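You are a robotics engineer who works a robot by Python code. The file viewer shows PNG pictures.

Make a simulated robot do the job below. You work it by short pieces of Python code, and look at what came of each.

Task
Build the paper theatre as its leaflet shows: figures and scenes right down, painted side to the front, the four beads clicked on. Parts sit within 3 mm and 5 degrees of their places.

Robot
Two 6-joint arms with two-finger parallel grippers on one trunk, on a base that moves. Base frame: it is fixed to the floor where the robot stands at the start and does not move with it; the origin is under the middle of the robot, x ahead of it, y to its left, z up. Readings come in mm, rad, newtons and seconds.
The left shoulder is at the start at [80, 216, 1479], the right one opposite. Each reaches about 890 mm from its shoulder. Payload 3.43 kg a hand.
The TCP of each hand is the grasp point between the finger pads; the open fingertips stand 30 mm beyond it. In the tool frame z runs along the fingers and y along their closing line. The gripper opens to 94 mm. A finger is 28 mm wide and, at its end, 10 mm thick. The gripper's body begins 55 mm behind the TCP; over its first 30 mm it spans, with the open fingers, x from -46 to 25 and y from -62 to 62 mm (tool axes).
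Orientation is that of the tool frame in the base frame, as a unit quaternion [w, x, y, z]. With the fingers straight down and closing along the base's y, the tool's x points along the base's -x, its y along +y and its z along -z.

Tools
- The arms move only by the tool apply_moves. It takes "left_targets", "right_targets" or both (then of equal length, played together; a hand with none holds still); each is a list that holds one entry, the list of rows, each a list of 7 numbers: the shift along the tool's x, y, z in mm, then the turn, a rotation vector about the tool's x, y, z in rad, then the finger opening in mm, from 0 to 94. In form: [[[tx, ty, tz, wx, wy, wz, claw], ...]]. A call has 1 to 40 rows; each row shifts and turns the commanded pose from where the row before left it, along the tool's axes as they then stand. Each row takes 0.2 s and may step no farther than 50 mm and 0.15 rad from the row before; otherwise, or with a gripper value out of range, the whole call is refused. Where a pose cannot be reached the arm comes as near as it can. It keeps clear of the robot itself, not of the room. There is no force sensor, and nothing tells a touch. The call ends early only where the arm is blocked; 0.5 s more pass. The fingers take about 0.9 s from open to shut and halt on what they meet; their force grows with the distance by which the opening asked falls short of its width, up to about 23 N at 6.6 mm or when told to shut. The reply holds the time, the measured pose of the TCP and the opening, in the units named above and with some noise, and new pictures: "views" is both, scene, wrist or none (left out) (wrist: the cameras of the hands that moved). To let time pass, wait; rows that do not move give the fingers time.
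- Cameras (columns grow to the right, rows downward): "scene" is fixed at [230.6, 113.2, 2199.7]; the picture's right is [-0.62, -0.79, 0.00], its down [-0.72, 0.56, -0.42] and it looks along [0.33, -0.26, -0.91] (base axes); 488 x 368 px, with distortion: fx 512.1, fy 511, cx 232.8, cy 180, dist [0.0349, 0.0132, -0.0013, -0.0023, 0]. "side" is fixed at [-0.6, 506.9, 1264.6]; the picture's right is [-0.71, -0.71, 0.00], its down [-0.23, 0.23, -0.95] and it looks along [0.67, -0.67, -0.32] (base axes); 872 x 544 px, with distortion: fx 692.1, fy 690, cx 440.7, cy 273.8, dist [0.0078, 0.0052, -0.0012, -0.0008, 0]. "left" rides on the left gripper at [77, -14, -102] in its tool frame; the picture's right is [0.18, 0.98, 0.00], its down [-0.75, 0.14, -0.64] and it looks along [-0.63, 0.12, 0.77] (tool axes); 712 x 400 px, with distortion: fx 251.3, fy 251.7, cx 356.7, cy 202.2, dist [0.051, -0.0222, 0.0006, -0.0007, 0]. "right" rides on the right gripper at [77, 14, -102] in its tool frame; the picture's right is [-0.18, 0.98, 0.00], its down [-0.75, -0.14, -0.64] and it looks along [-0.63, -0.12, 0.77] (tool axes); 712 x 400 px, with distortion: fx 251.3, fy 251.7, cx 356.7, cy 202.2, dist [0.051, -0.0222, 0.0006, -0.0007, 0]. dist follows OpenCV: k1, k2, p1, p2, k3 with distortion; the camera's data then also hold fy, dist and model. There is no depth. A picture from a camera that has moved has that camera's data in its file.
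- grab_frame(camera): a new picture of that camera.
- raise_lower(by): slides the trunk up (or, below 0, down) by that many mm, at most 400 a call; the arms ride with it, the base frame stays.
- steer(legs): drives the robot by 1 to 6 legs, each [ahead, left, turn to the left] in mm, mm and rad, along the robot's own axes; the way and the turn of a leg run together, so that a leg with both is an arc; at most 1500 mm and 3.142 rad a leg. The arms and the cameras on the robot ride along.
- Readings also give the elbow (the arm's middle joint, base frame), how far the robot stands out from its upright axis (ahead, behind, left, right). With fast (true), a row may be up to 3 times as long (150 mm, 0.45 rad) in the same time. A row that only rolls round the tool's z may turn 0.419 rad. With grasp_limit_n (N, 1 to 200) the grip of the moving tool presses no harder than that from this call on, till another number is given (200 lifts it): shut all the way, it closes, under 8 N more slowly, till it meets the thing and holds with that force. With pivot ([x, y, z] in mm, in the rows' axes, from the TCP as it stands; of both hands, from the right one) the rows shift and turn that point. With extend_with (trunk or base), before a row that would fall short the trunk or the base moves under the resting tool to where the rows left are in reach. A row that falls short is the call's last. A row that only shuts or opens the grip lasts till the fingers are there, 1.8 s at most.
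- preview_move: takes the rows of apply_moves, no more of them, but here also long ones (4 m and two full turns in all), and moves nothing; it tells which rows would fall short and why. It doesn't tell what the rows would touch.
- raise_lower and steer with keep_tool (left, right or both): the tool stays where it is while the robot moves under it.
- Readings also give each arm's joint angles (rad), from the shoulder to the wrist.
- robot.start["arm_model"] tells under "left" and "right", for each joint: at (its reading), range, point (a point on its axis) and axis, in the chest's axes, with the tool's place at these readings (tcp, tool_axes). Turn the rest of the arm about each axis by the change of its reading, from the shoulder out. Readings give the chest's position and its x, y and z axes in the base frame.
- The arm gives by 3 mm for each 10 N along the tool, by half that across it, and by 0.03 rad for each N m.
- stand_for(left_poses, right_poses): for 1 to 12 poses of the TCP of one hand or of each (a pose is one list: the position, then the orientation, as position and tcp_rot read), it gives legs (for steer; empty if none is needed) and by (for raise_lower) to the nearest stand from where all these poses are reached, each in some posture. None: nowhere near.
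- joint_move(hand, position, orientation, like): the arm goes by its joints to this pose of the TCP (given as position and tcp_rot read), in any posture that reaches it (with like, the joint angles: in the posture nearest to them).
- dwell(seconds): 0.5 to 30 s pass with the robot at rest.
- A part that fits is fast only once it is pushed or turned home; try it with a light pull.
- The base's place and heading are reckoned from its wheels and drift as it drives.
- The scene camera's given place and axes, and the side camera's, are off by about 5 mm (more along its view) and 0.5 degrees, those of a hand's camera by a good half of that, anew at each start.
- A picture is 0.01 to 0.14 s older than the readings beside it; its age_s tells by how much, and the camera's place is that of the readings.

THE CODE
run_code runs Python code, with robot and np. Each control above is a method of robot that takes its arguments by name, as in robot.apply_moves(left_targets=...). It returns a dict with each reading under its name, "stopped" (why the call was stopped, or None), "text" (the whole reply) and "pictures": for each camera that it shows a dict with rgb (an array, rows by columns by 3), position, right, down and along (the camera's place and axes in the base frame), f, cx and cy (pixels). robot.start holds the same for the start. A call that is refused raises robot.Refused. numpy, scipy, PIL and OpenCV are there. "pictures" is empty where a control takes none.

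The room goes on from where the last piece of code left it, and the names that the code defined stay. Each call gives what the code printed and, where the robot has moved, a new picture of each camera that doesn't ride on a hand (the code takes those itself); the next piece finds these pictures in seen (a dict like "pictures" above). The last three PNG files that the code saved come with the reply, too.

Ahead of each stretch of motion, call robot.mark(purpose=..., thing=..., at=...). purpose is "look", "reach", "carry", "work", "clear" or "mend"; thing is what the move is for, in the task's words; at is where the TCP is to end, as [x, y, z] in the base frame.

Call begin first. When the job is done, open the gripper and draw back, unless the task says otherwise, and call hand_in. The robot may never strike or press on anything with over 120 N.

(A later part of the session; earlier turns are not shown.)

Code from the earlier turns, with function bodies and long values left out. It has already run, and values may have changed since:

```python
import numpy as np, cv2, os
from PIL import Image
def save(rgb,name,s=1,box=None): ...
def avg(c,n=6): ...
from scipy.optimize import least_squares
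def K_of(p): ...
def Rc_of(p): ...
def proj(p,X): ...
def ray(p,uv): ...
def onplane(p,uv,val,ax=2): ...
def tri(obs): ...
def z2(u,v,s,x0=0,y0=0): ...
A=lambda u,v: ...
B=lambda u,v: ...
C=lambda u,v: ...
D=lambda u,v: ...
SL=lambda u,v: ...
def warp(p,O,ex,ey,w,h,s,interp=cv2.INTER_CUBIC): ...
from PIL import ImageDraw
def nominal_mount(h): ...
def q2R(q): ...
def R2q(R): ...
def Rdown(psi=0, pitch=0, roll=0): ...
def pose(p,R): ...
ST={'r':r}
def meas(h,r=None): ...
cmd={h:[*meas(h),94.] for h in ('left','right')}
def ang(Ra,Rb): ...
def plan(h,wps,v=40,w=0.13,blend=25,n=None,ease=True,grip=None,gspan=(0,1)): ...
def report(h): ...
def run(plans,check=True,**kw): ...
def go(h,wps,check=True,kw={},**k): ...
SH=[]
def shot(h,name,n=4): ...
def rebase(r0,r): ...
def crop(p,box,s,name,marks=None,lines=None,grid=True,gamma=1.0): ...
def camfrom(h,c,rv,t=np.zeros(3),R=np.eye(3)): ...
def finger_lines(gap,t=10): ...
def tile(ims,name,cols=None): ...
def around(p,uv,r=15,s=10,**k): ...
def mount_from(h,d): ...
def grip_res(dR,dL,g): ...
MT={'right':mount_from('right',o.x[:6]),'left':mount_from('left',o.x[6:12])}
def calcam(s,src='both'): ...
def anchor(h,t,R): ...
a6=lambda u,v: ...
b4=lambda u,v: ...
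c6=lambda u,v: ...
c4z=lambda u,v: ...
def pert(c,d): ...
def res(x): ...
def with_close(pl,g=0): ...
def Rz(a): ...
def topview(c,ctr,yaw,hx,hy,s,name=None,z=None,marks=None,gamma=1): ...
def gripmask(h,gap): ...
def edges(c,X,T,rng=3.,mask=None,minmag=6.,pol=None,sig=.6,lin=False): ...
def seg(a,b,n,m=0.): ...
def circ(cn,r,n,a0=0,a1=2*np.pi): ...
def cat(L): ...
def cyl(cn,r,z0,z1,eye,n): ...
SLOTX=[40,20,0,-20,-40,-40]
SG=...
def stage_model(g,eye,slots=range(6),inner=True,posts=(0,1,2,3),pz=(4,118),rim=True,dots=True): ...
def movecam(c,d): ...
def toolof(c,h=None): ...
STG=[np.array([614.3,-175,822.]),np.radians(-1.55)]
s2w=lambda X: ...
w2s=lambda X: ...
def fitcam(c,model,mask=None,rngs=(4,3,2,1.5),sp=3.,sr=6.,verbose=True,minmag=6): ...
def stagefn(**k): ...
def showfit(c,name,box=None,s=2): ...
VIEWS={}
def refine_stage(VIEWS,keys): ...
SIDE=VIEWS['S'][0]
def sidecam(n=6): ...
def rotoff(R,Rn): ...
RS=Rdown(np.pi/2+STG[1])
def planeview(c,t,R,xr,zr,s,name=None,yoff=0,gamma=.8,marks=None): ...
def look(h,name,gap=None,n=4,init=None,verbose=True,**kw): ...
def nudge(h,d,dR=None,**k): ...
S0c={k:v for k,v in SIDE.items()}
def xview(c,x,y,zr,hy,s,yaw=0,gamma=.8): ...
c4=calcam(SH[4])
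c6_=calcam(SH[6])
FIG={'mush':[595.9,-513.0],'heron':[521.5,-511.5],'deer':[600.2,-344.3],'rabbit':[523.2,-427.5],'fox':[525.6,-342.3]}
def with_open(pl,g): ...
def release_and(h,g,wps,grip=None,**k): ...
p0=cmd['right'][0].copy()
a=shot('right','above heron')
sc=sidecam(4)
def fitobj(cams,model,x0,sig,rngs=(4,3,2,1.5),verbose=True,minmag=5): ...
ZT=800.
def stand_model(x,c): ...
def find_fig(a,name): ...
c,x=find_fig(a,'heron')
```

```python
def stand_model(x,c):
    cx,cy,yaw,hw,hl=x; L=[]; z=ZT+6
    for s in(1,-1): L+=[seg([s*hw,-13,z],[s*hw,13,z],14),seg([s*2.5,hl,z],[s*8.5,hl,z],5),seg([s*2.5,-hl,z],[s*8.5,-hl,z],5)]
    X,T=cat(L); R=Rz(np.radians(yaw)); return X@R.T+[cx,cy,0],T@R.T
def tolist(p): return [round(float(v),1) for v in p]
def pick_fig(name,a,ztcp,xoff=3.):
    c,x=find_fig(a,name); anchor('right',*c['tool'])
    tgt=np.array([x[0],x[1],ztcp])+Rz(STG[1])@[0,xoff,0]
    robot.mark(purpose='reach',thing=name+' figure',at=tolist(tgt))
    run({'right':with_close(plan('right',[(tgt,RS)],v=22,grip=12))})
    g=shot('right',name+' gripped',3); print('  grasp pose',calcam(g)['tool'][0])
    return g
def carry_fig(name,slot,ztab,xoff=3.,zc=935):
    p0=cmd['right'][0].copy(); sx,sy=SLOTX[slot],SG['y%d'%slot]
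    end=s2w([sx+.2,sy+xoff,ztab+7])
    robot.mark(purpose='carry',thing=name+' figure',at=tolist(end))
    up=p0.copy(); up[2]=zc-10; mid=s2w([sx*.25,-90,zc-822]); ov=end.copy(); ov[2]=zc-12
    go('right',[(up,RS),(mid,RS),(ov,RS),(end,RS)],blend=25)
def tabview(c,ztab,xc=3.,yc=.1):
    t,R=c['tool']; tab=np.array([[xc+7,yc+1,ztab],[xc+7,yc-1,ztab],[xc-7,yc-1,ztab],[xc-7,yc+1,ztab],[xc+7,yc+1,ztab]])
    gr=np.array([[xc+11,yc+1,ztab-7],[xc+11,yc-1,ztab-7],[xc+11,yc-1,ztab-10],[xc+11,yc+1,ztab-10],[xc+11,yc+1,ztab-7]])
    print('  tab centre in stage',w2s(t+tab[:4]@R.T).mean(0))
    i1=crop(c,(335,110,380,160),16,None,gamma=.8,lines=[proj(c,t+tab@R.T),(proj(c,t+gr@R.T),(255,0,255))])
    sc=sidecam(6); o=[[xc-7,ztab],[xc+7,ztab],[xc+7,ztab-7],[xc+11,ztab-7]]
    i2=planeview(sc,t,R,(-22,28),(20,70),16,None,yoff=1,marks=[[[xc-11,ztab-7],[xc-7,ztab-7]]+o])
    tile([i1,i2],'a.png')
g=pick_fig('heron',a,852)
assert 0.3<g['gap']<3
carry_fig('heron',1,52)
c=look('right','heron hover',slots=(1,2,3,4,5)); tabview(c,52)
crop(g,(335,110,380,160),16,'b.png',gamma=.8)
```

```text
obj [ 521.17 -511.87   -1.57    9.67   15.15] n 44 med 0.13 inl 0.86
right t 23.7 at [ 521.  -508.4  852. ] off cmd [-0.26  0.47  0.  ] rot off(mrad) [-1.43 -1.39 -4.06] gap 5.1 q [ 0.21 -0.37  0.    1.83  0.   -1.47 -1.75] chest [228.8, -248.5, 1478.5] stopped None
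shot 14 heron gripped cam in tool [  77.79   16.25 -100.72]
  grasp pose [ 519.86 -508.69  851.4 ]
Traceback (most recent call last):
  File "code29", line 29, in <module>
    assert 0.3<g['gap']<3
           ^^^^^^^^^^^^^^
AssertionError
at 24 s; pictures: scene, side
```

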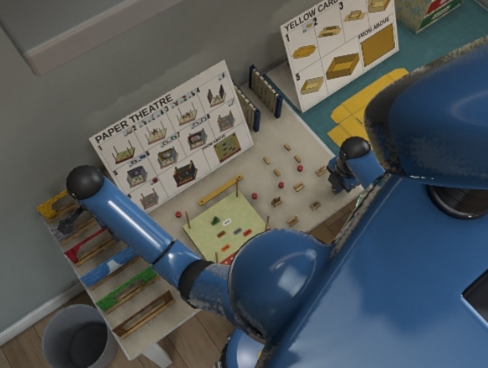

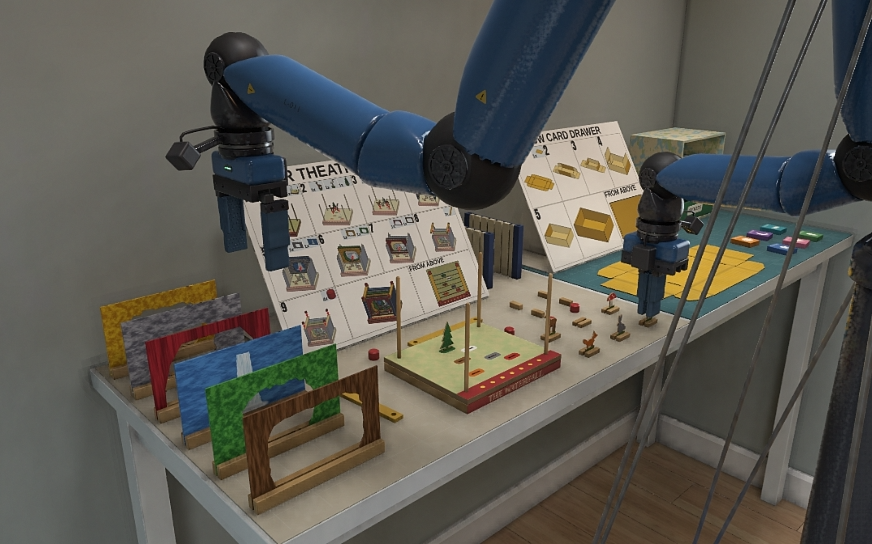

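```python
a2=avg('right',4)
tile([crop(g,(335,110,385,185),12,None,gamma=.7),crop(a2,(335,110,385,185),12,None,gamma=.7),crop(SH[12],(335,110,385,185),12,None,gamma=.7)],'b.png')
```

```text
at 24 s; pictures: b.png
```

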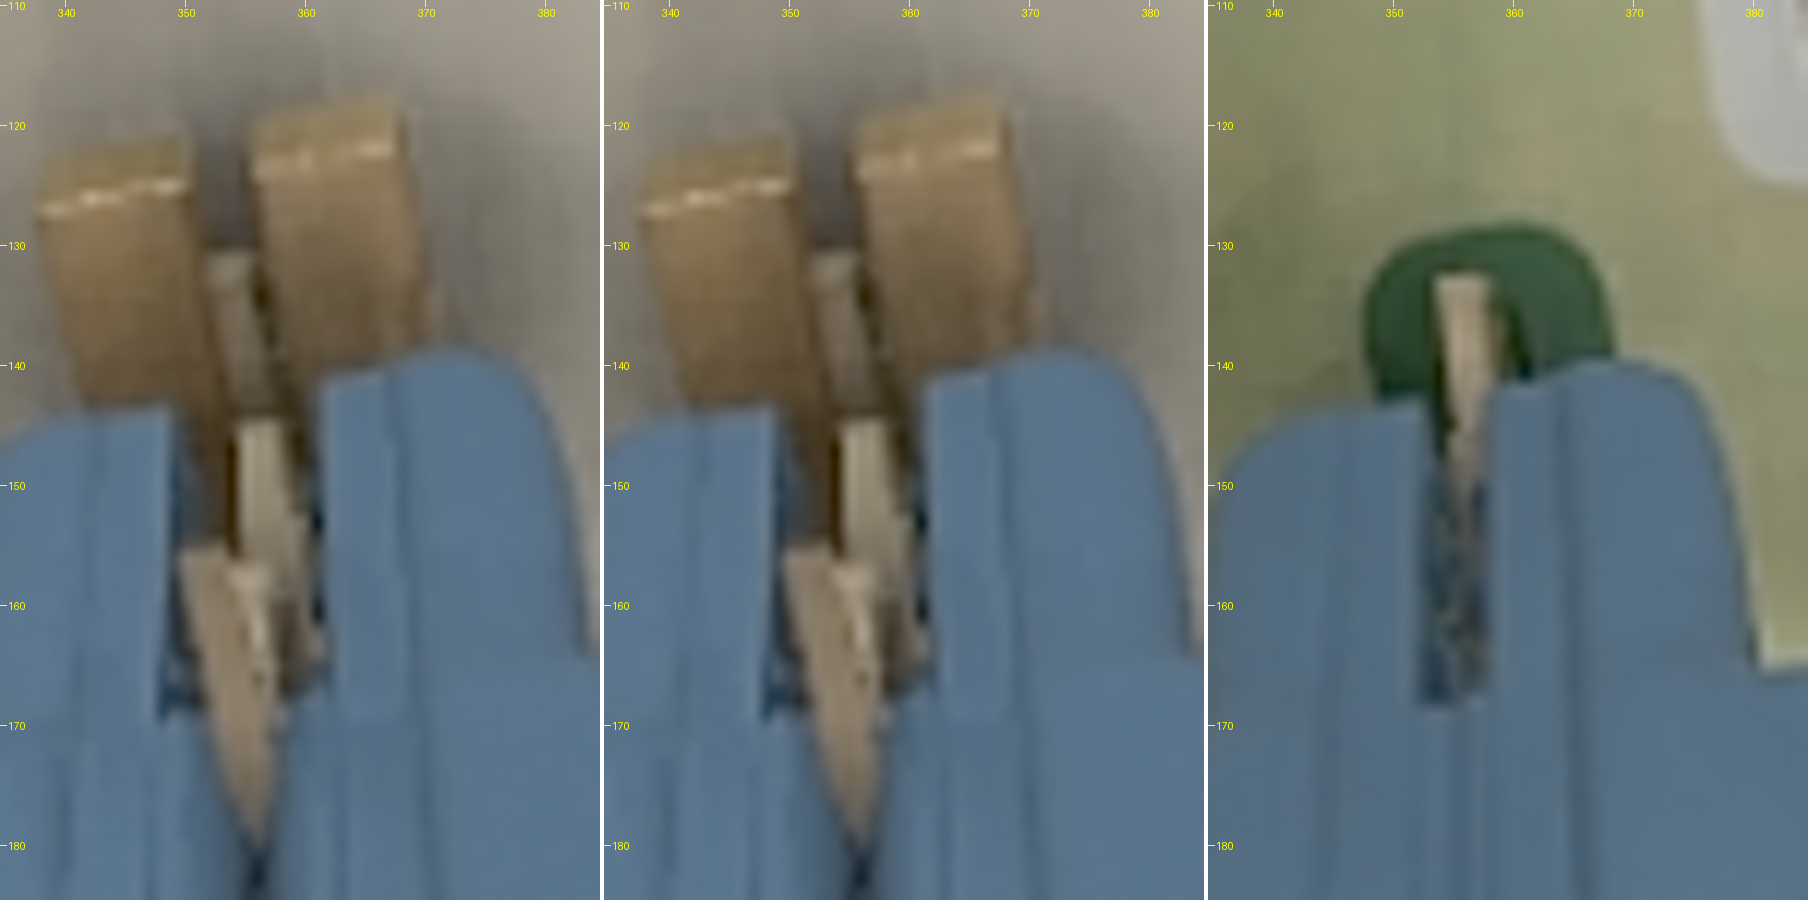

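```python
p=cmd['right'][0]+Rz(STG[1])@[1.3,0,5.5]
robot.mark(purpose='mend',thing='heron figure',at=tolist(p))
cmd['right'][2]=10
run({'right':with_close(with_open(plan('right',[(p,RS)],n=2),10))})
g=shot('right','heron gripped',3); print(calcam(g)['tool'][0])
crop(g,(335,110,385,185),12,'b.png',gamma=.7)
```

```text
right t 25.6 at [ 522.1 -507.5  859.8] off cmd [-0.46  1.4   2.3 ] rot off(mrad) [-5.62  2.9  -4.06] gap 1.3 q [ 0.21 -0.36  0.    1.85 -0.   -1.49 -1.74] chest [227.3, -248.0, 1478.5] stopped None
shot 15 heron gripped cam in tool [  78.25   14.37 -101.02]
[ 521.83 -508.08  859.34]
at 26 s; pictures: scene, side, b.png
```

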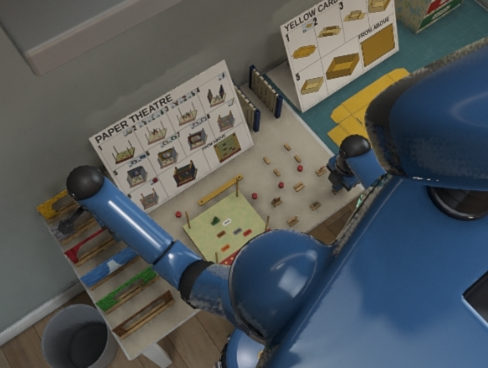

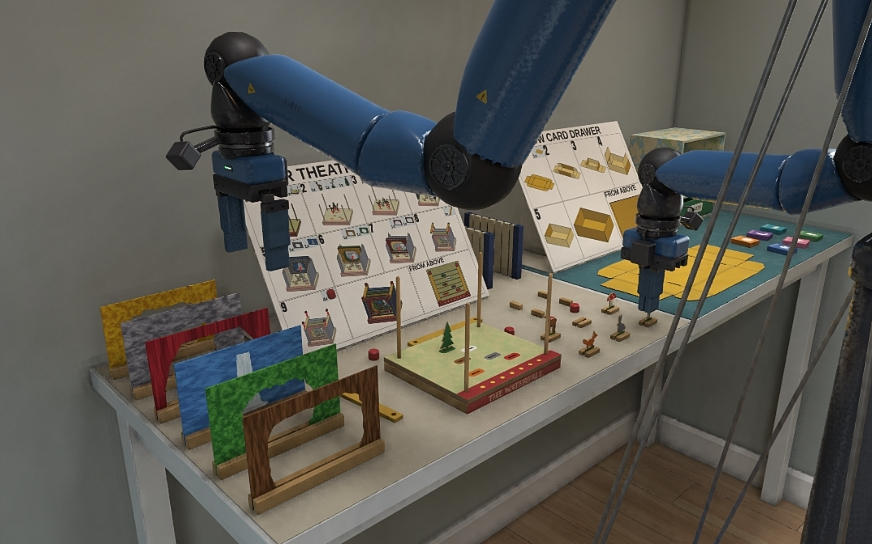

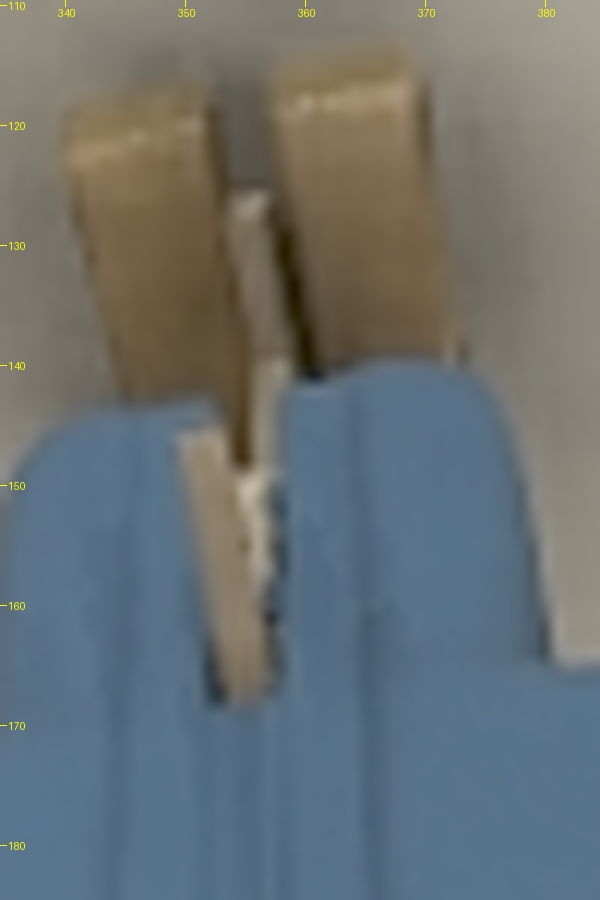

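```python
anchor('right',cmd['right'][0]+[0,.5,1.0],cmd['right'][1])
carry_fig('heron',1,58.5)
c=look('right','heron hover',slots=(1,2,3,4,5)); tabview(c,58.5,xc=3.5)
ct=camfrom('right',*MT['right'])
save(c['rgb'],'b.png',2)
```

```text
right t 28.6 at [ 633.9 -184.5  885.7] off cmd [-0.35  0.04 -1.8 ] rot off(mrad) [-2.83  0.04 -4.06] gap 0.9 q [-0.71  0.21  0.    1.35 -0.   -1.56 -0.83] chest [227.9, -249.7, 1477.9] stopped None
shot 16 heron hover cam in tool [  75.95   16.95 -102.49]
fit d [-0.71 -0.07 -0.24 -1.34 -4.51 -1.13] n 359 med err 0.11 inl 0.97
  visual TCP in stage [18.16 -8.64 63.68] | minus cmd [-2.04  0.36 -1.82] rot [-3.96 -4.18 -4.89] | minus reading [-1.68  0.37 -0.02] | minus cam reading [ 1.34 -0.81 -0.52]
  tab centre in stage [ 18.3  -12.36   5.2 ]
at 29 s; pictures: scene, side, a.png, b.png
```

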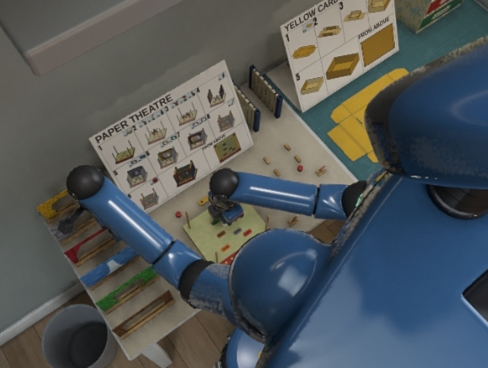

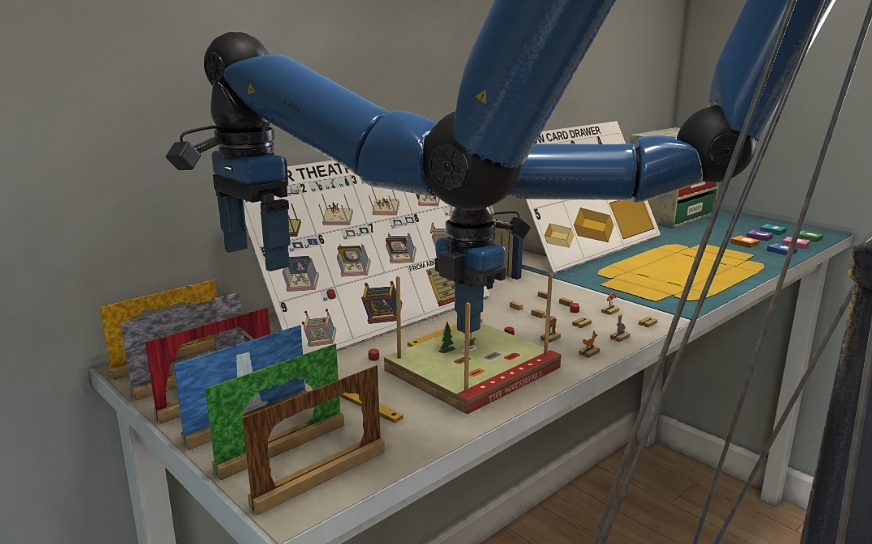

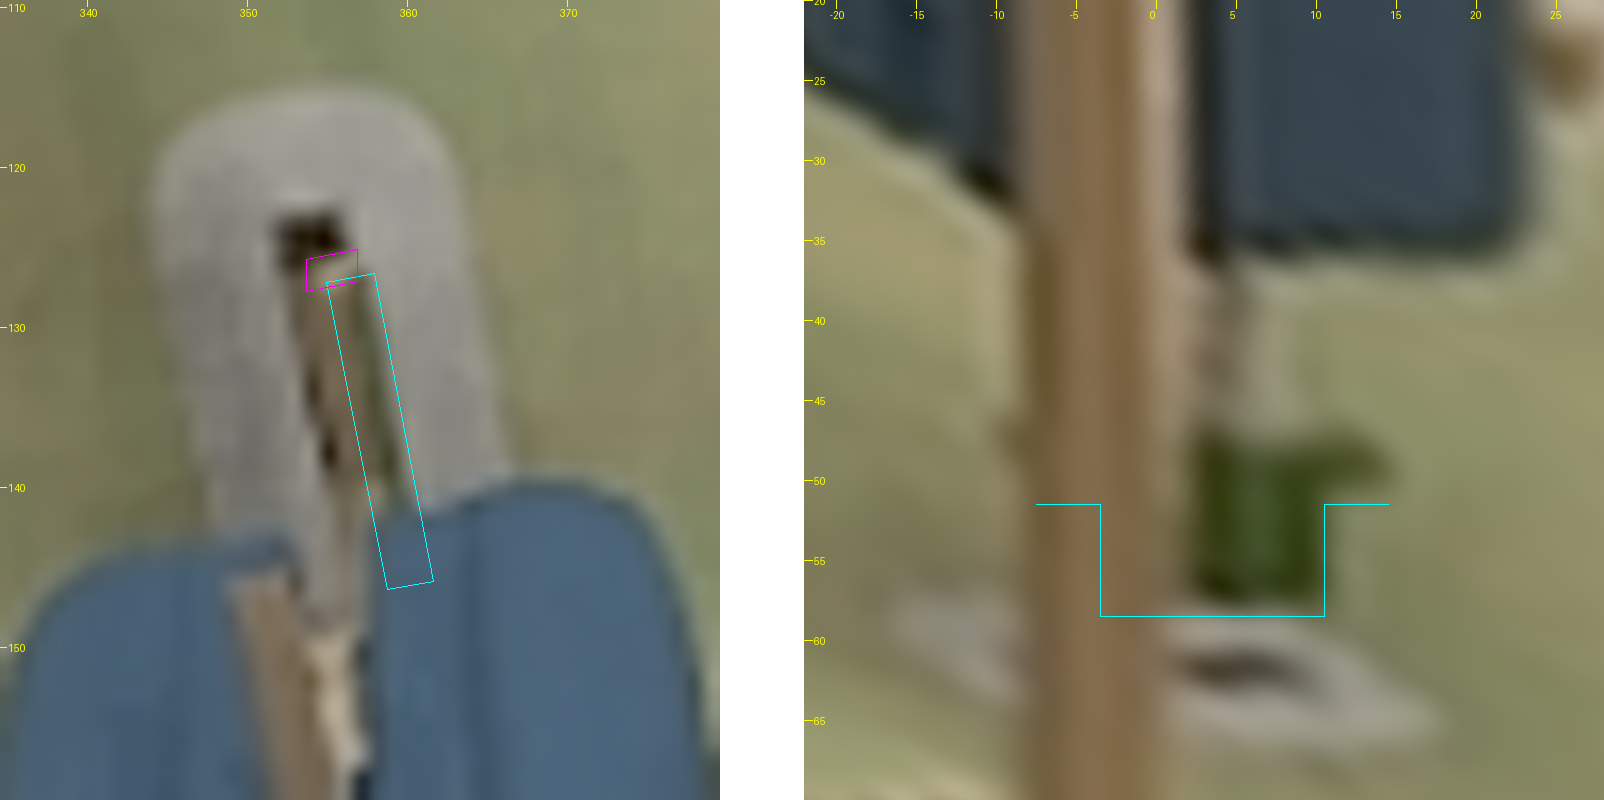

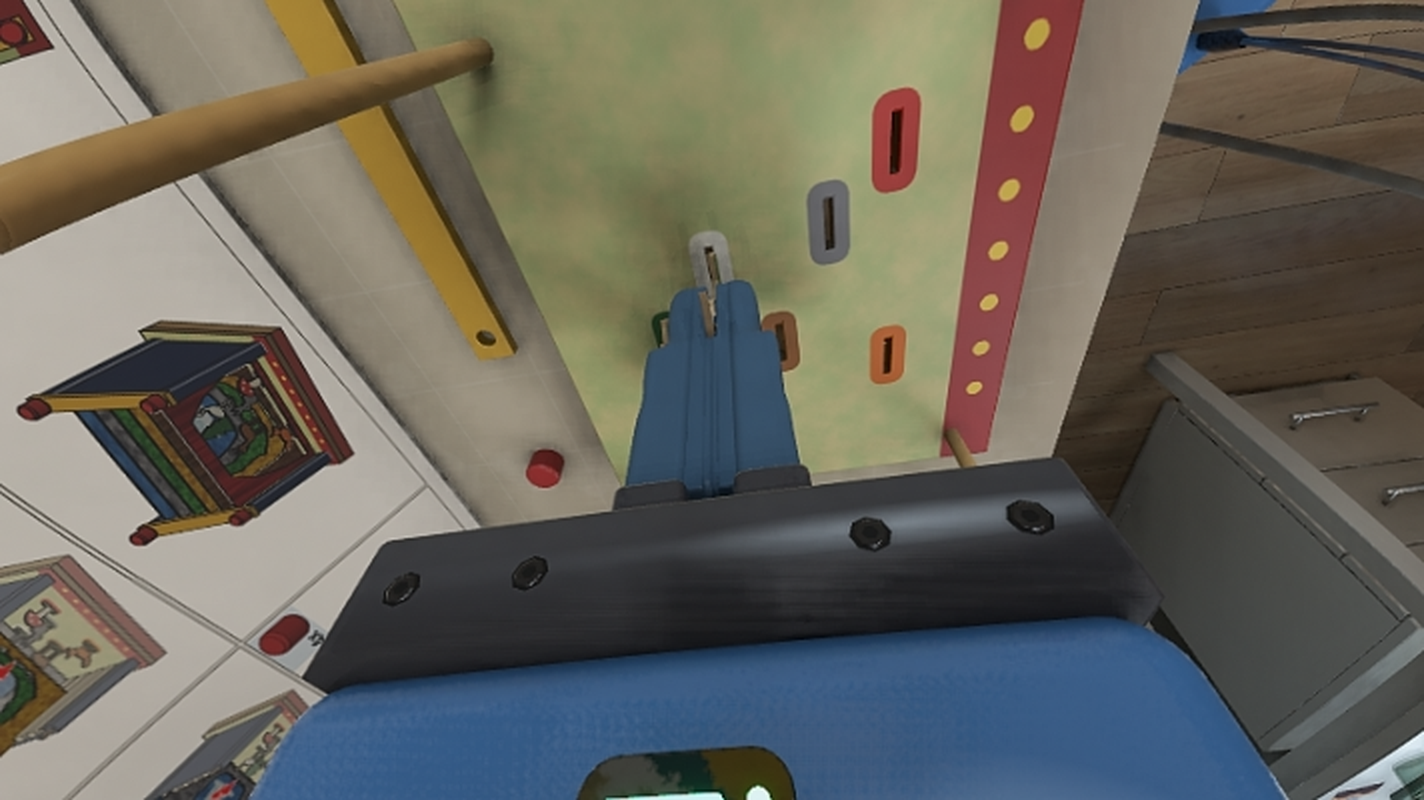

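```python
def tabpos(c,tb): t,R=c['tool']; return w2s(t+R@np.array(tb))
def insert_fig(name,c,slot,tb,slots):
    goal=np.array([SLOTX[slot],SG['y%d'%slot],0.])
    anchor('right',*c['tool']); d=goal+[0,0,1.8]-tabpos(c,tb)
    go('right',[(cmd['right'][0]+Rz(STG[1])@d,None)],n=2 if np.linalg.norm(d)<7 else 3)
    c=look('right',name+' mouth',slots=slots,n=3); e=goal-tabpos(c,tb); print('  tab error',-e)
    if abs(e[0])>.45 or abs(e[1])>1.1:
        anchor('right',*c['tool']); nudge('right',[e[0],e[1],min(0,e[2]+1.2)],n=1)
        c=look('right',name+' mouth',slots=slots,n=3); e=goal-tabpos(c,tb); print('  tab error',-e)
        if abs(e[0])>.5 or abs(e[1])>1.2: print('NOT LINED UP'); return c,False
    anchor('right',*c['tool']); p=cmd['right'][0]; Rs=Rz(STG[1])
    robot.mark(purpose='work',thing=name+' figure',at=tolist(p+Rs@[e[0],e[1],e[2]-7]))
    go('right',[(p+Rs@[e[0],e[1]*.7,e[2]*.4],None),(p+Rs@[e[0],e[1]*.7,e[2]-3],None)],n=3,blend=0)
    c=look('right',name+' started',slots=slots,n=3); q=tabpos(c,tb); print('  tab',q)
    if q[2]>-1.6: print('BLOCKED'); return c,False
    nudge('right',[0,0,-8.2-q[2]],n=2)
    c=look('right',name+' down',slots=slots,n=3); q=tabpos(c,tb); print('  tab',q)
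    return c,q[2]<-5.8
c,ok=insert_fig('heron',c,1,(3.6,.1,57.7),(2,3,4,5)); print(ok)
tabview(c,57.7,xc=3.6)
```

```text
right t 29.4 at [ 636.1 -182.7  880.8] off cmd [ 2.16  1.01 -0.69] rot off(mrad) [1.14 4.22 0.82] gap 0.9 q [-0.7   0.22  0.    1.32 -0.   -1.54 -0.83] chest [228.3, -248.3, 1478.6] stopped None
shot 17 heron mouth cam in tool [  77.11   15.41 -102.08]
fit d [-0.22  0.3  -0.17 -0.83 -3.93 -1.3 ] n 335 med err 0.11 inl 0.96
  visual TCP in stage [21.54 -6.87 58.73] | minus cmd [ 1.67  1.31 -0.76] rot [ 1.05 -0.01  0.13] | minus reading [-0.45  0.25 -0.07] | minus cam reading [ 0.99  0.14 -0.28]
  tab error [1.67 1.37 1.04]
right t 29.9 at [ 635.  -183.9  880.4] off cmd [ 1.06 -0.13 -0.33] rot off(mrad) [0.09 4.23 0.69] gap 0.9 q [-0.7   0.21  0.    1.33 -0.   -1.54 -0.83] chest [228.3, -248.3, 1478.6] stopped None
shot 18 heron mouth cam in tool [  77.41   15.5  -102.28]
fit d [-0.7  -0.55 -0.35 -0.52 -5.1  -0.04] n 333 med err 0.10 inl 0.97
  visual TCP in stage [20.04 -9.11 58.27] | minus cmd [ 0.17 -0.87 -0.46] rot [ 0.08 -0.71  0.09] | minus reading [-0.91 -0.74 -0.13] | minus cam reading [ 0.55 -0.47 -0.49]
  tab error [ 0.21 -0.86  0.58]
right t 30.8 at [ 635.7 -183.8  877.7] off cmd [1.81 0.24 1.01] rot off(mrad) [0.01 4.94 0.6 ] gap 0.9 q [-0.7   0.22  0.    1.31  0.   -1.53 -0.83] chest [228.2, -248.3, 1478.6] stopped None
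shot 19 heron started cam in tool [  76.87   14.42 -101.58]
fit d [-1.75 -0.46 -1.32 -1.02 -3.99 -0.79] n 327 med err 0.10 inl 0.98
  visual TCP in stage [20.17 -8.64 54.24] | minus cmd [ 0.33 -0.14 -0.45] rot [ 0.18  0.82 -0.26] | minus reading [-1.48 -0.39 -1.46] | minus cam reading [-1.1  -0.77 -1.23]
  tab [ 20.29 -12.39  -3.45]
right t 31.5 at [ 634.8 -183.5  873.5] off cmd [0.91 0.54 1.56] rot off(mrad) [0.01 4.94 0.6 ] gap 0.9 q [-0.7   0.22  0.    1.29 -0.   -1.52 -0.83] chest [226.6, -248.7, 1479.4] stopped None
shot 20 heron down cam in tool [  77.07   14.21 -101.28]
fit d [-1.05 -0.39 -0.32 -0.56 -4.57 -1.11] n 325 med err 0.11 inl 0.97
  visual TCP in stage [20.11 -8.48 50.82] | minus cmd [0.28 0.02 0.88] rot [-0.93  0.27 -0.32] | minus reading [-0.62 -0.53 -0.68] | minus cam reading [-0.4  -0.39  0.09]
  tab [ 20.27 -12.29  -6.87]
True
  tab centre in stage [ 20.27 -12.29  -6.87]
at 32 s; pictures: scene, side, a.png
```

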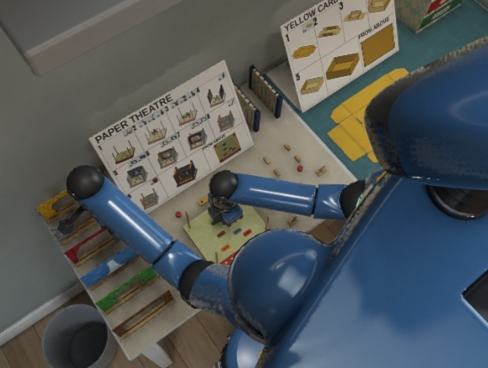

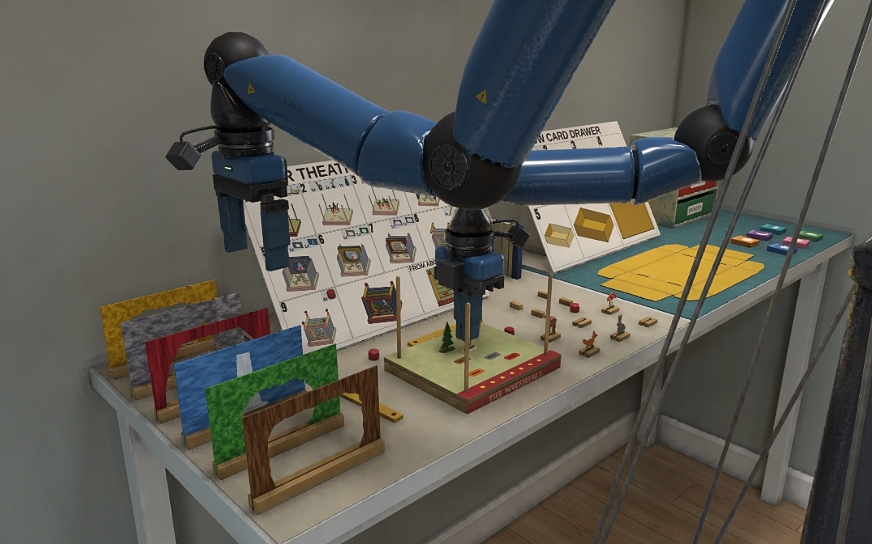

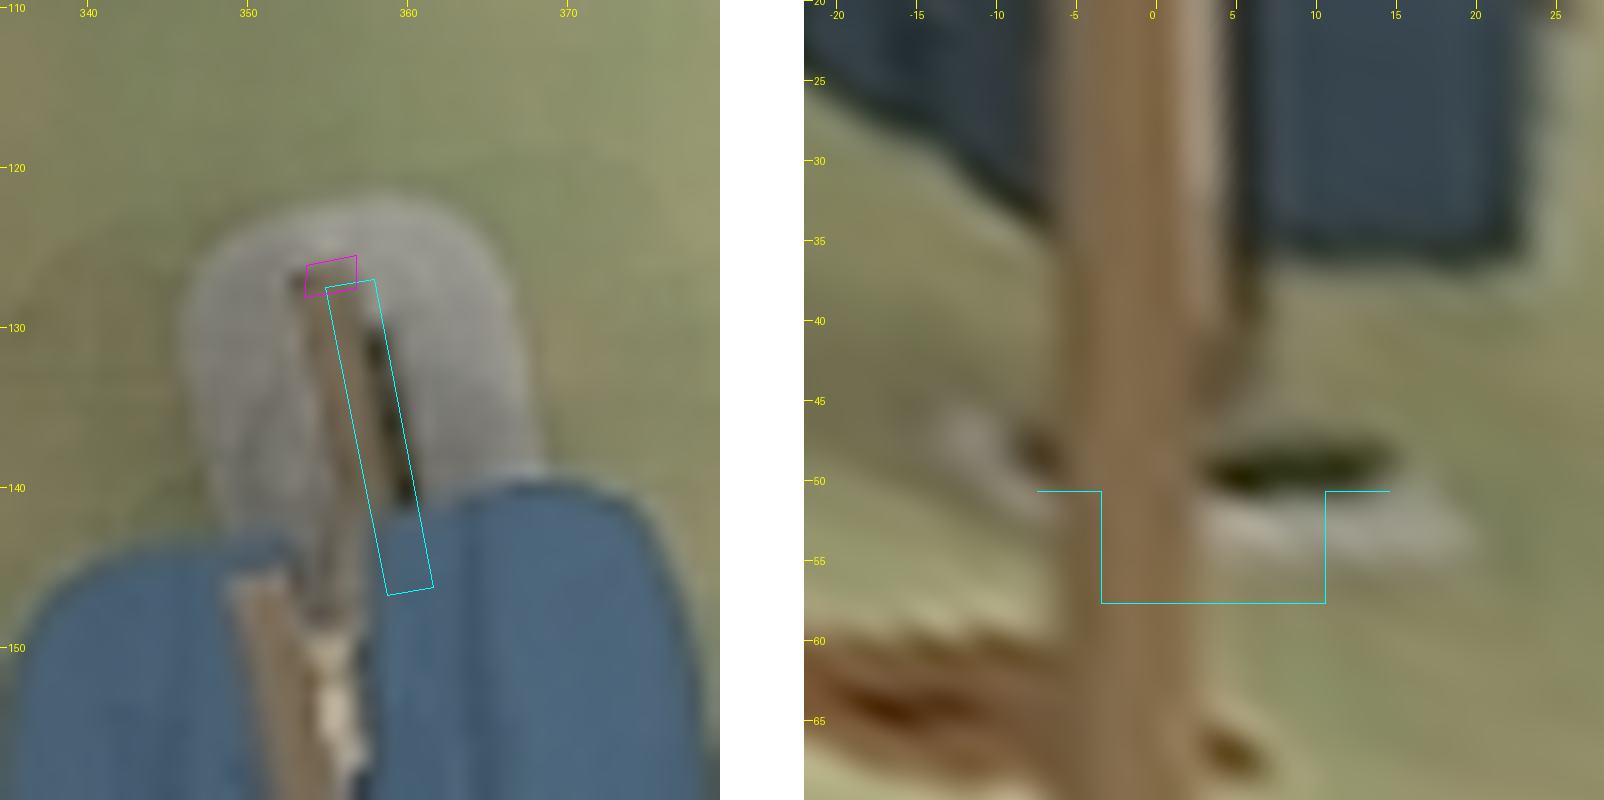

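```python
def report(h):
    p,R=meas(h); r=ST['r']
    print(h,'t',r['time_s'],'at',p,'off cmd',p-cmd[h][0],'gap',r[h+'_finger_gap'],'q',r[h+'_joint angles'],'chest z',r['chest position'][2],'stopped',r['stopped'])
def goto_fig(name,zh,zc=935):
    p0=cmd['right'][0].copy(); end=np.array([*FIG[name],zh])+[0,3,0]
    robot.mark(purpose='reach',thing=name+' figure',at=tolist(end))
    up=p0.copy(); up[2]=zc-8; mid=s2w([w2s(p0)[0]*.25,-90,zc-822]); ov=end.copy(); ov[2]=zh+22
    release_and('right',9,[(up,None),(mid,RS),(ov,RS),(end,RS)],grip=20,gspan=(.45,.6),blend=20)
    return shot('right','above '+name,3)
a=goto_fig('deer',897)
g=pick_fig('deer',a,858.5)
crop(g,(335,110,385,185),12,'b.png',gamma=.7)
assert 0.3<g['gap']<3
carry_fig('deer',2,58)
c=look('right','deer hover',slots=(2,3,4,5)); tabview(c,58,xc=3)
save(c['rgb'],'c.png',2)
```

```text
right t 34.2 at [ 603.1 -340.5  897.3] off cmd [2.9 0.8 0.3] gap 20.0 q [-0.391, -0.103, 0.0, 1.754, -0.002, -1.653, -1.15] chest z 1479.2 stopped None
shot 21 above deer cam in tool [  77.06   15.66 -102.38]
obj [ 599.21 -343.76   -1.21    9.3    14.74] n 41 med 0.07 inl 0.85
right t 35.8 at [ 600.3 -339.9  860.1] off cmd [1.01 0.86 1.6 ] gap 1.4 q [-0.394, -0.099, 0.0, 1.632, 0.002, -1.536, -1.141] chest z 1479.3 stopped None
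shot 22 deer gripped cam in tool [  77.09   14.6  -101.46]
  grasp pose [ 599.95 -339.85  859.88]
right t 38.0 at [ 616.6 -149.7  888.5] off cmd [1.42 0.31 1.5 ] gap 1.4 q [-0.791, 0.246, 0.0, 1.309, 0.003, -1.559, -0.745] chest z 1477.0 stopped None
shot 23 deer hover cam in tool [  76.92   15.69 -102.31]
fit d [-1.34  0.25 -0.73 -1.02 -3.72 -1.74] n 299 med err 0.10 inl 0.97
  visual TCP in stage [-0.02 25.53 65.94] | minus cmd [-0.22  0.53  0.94] rot [-0.68  1.15 -5.46] | minus reading [-1.62  0.22 -0.56] | minus cam reading [-0.05  0.02 -0.94]
  tab centre in stage [-0.2  22.49  7.94]
at 38 s; pictures: scene, side, b.png, a.png, c.png
```

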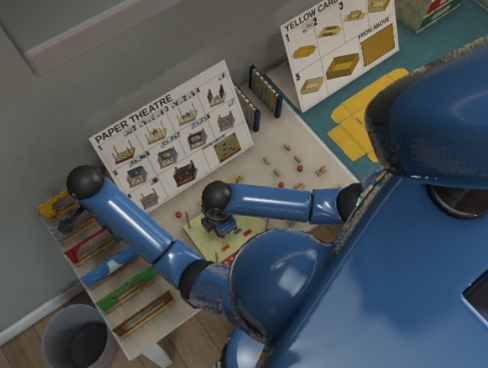

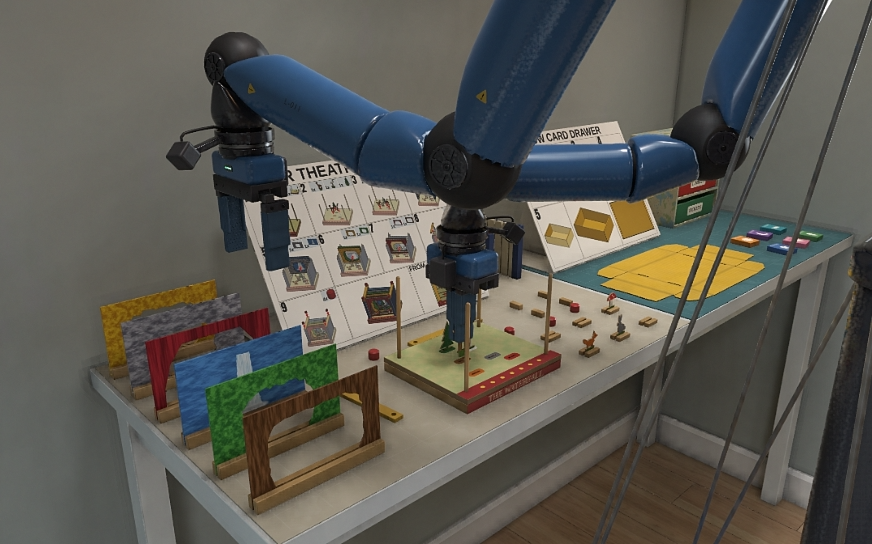

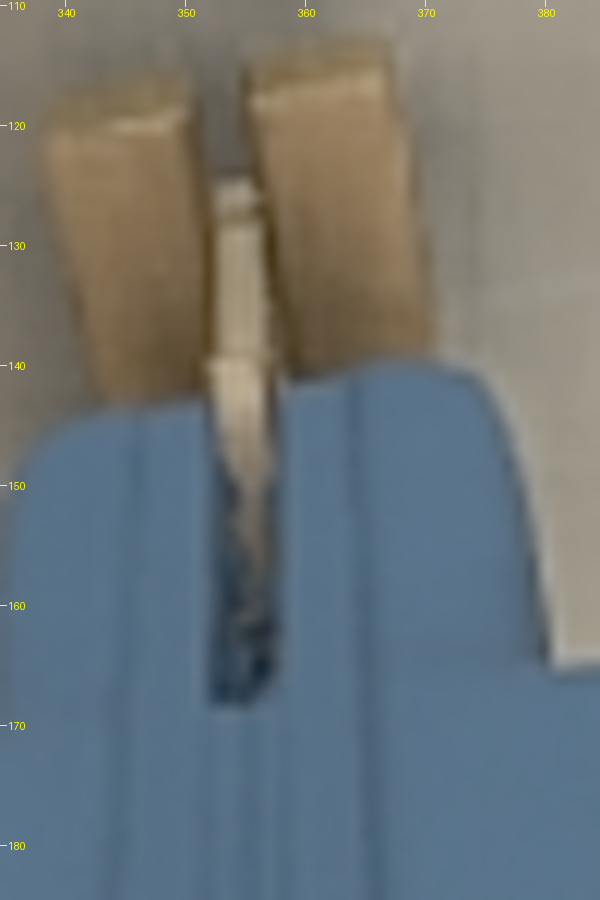

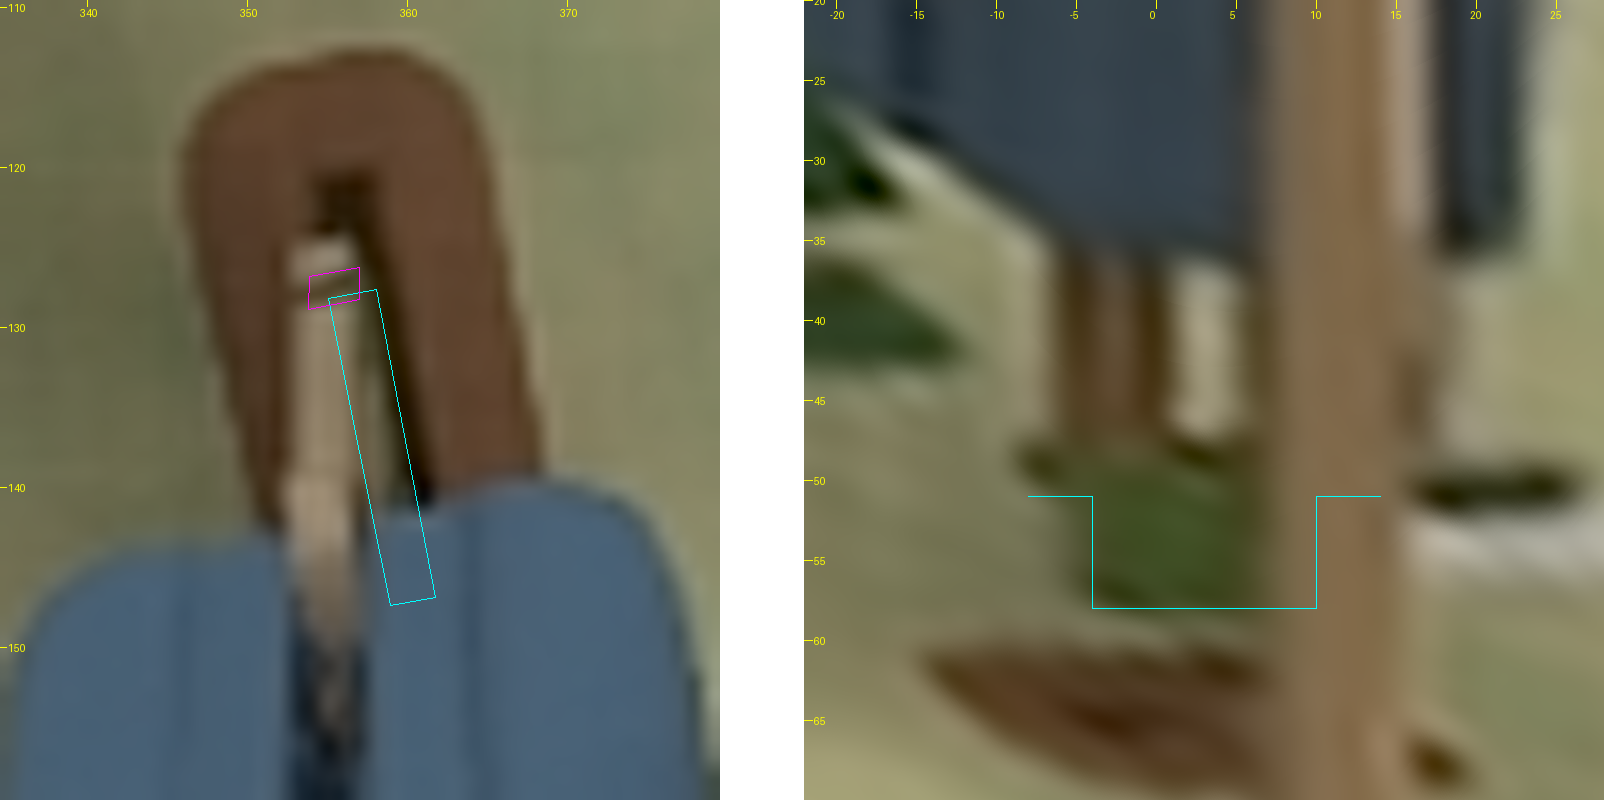

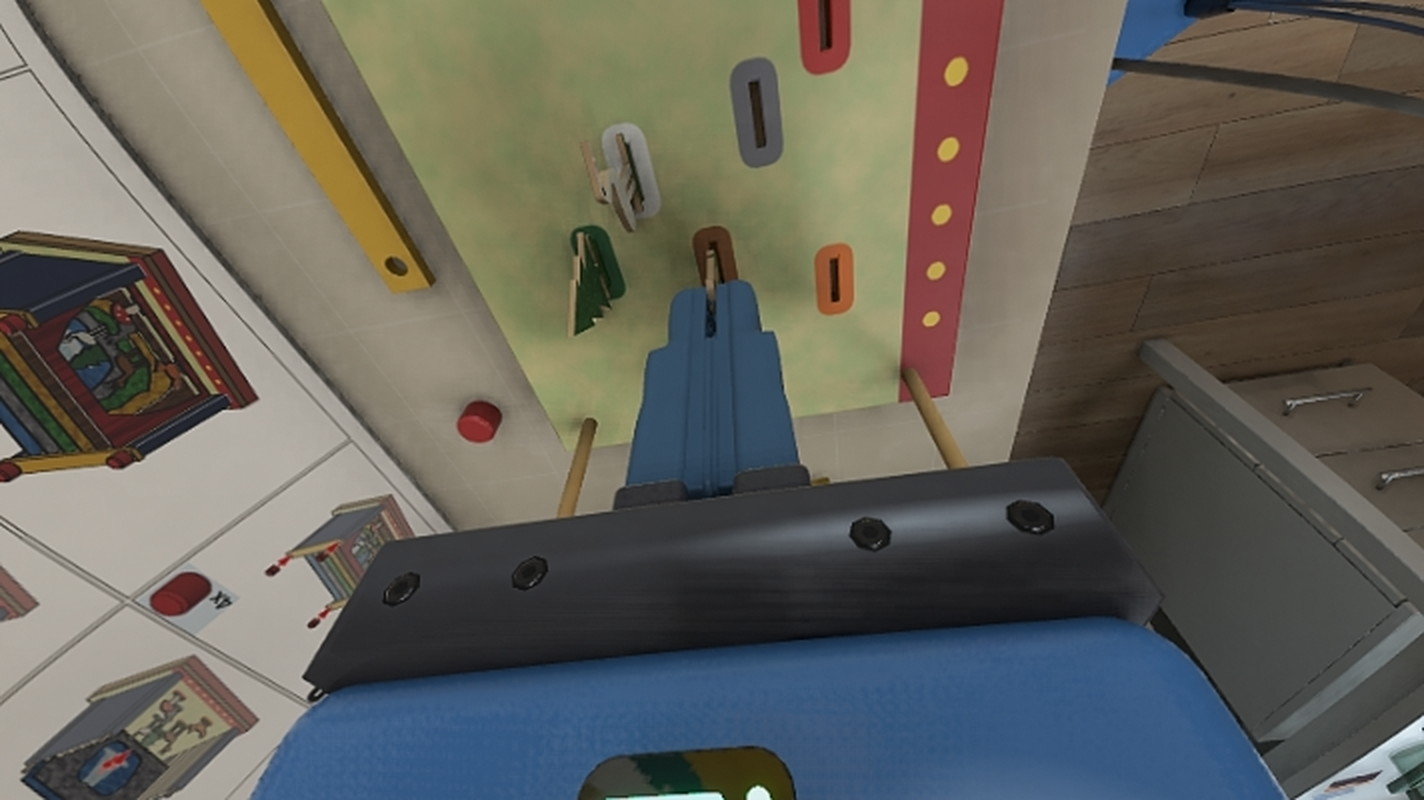

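```python
c23=c
L=[proj(c23,s2w([[40,14,0],[40,14,46.5]])),proj(c23,s2w([[20,-12,0],[20,-12,44]])),proj(c23,s2w([[20,-30,42],[20,-18,45]]))]
crop(c23,(270,50,345,175),8,'b.png',lines=L,gamma=.8)
c,ok=insert_fig('deer',c,2,(4.3,-.1,58.3),(3,4,5)); print(ok)
tabview(c,58.3,xc=4.3,yc=-.1)
```

```text
right t 38.7 at [ 614.8 -148.8  881.9] off cmd [-0.2  -0.13 -0.2 ] gap 1.4 q [-0.791, 0.248, 0.0, 1.285, 0.003, -1.538, -0.745] chest z 1477.0 stopped None
shot 24 deer mouth cam in tool [  78.26   14.11 -101.78]
fit d [-0.7  -0.11 -0.77  0.91 -5.19 -4.07] n 273 med err 0.11 inl 0.98
  visual TCP in stage [-0.07 25.51 59.18] | minus cmd [-0.06 -0.83 -0.91] rot [ 0.32 -0.02  0.37] | minus reading [ 0.12 -0.7  -0.72] | minus cam reading [ 0.15  0.55 -0.53]
  tab error [-0.05 -0.81  0.89]
right t 39.7 at [ 616.6 -148.7  878.2] off cmd [1.61 0.23 0.9 ] gap 1.4 q [-0.792, 0.251, 0.0, 1.271, 0.003, -1.527, -0.745] chest z 1477.0 stopped None
shot 25 deer started cam in tool [  75.42   15.7  -102.39]
fit d [-1.73 -0.35 -0.03 -2.04 -4.91 -2.06] n 270 med err 0.12 inl 0.98
  visual TCP in stage [-0.08 26.47 56.28] | minus cmd [-0.07  0.39  0.98] rot [-0.53  0.   -0.01] | minus reading [-1.67  0.17  0.08] | minus cam reading [-0.5  -1.33 -0.3 ]
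  tab [-0.07 22.12 -2.02]
right t 40.4 at [ 615.7 -147.7  875.1] off cmd [0.71 1.23 3.98] gap 1.4 q [-0.791, 0.257, 0.0, 1.248, 0.003, -1.508, -0.745] chest z 1479.3 stopped None
shot 26 deer down cam in tool [  76.55   14.61 -101.33]
fit d [-1.19 -0.75 -0.93 -2.46 -5.27 -2.37] n 266 med err 0.13 inl 0.98
  visual TCP in stage [ 0.06 26.44 51.69] | minus cmd [0.07 0.36 2.57] rot [ 0.27 -1.15 -0.01] | minus reading [-0.62 -0.87 -1.41] | minus cam reading [-0.32 -1.19 -0.67]
  tab [ 0.14 22.13 -6.61]
True
  tab centre in stage [ 0.14 22.13 -6.61]
at 40 s; pictures: scene, side, b.png, a.png
```

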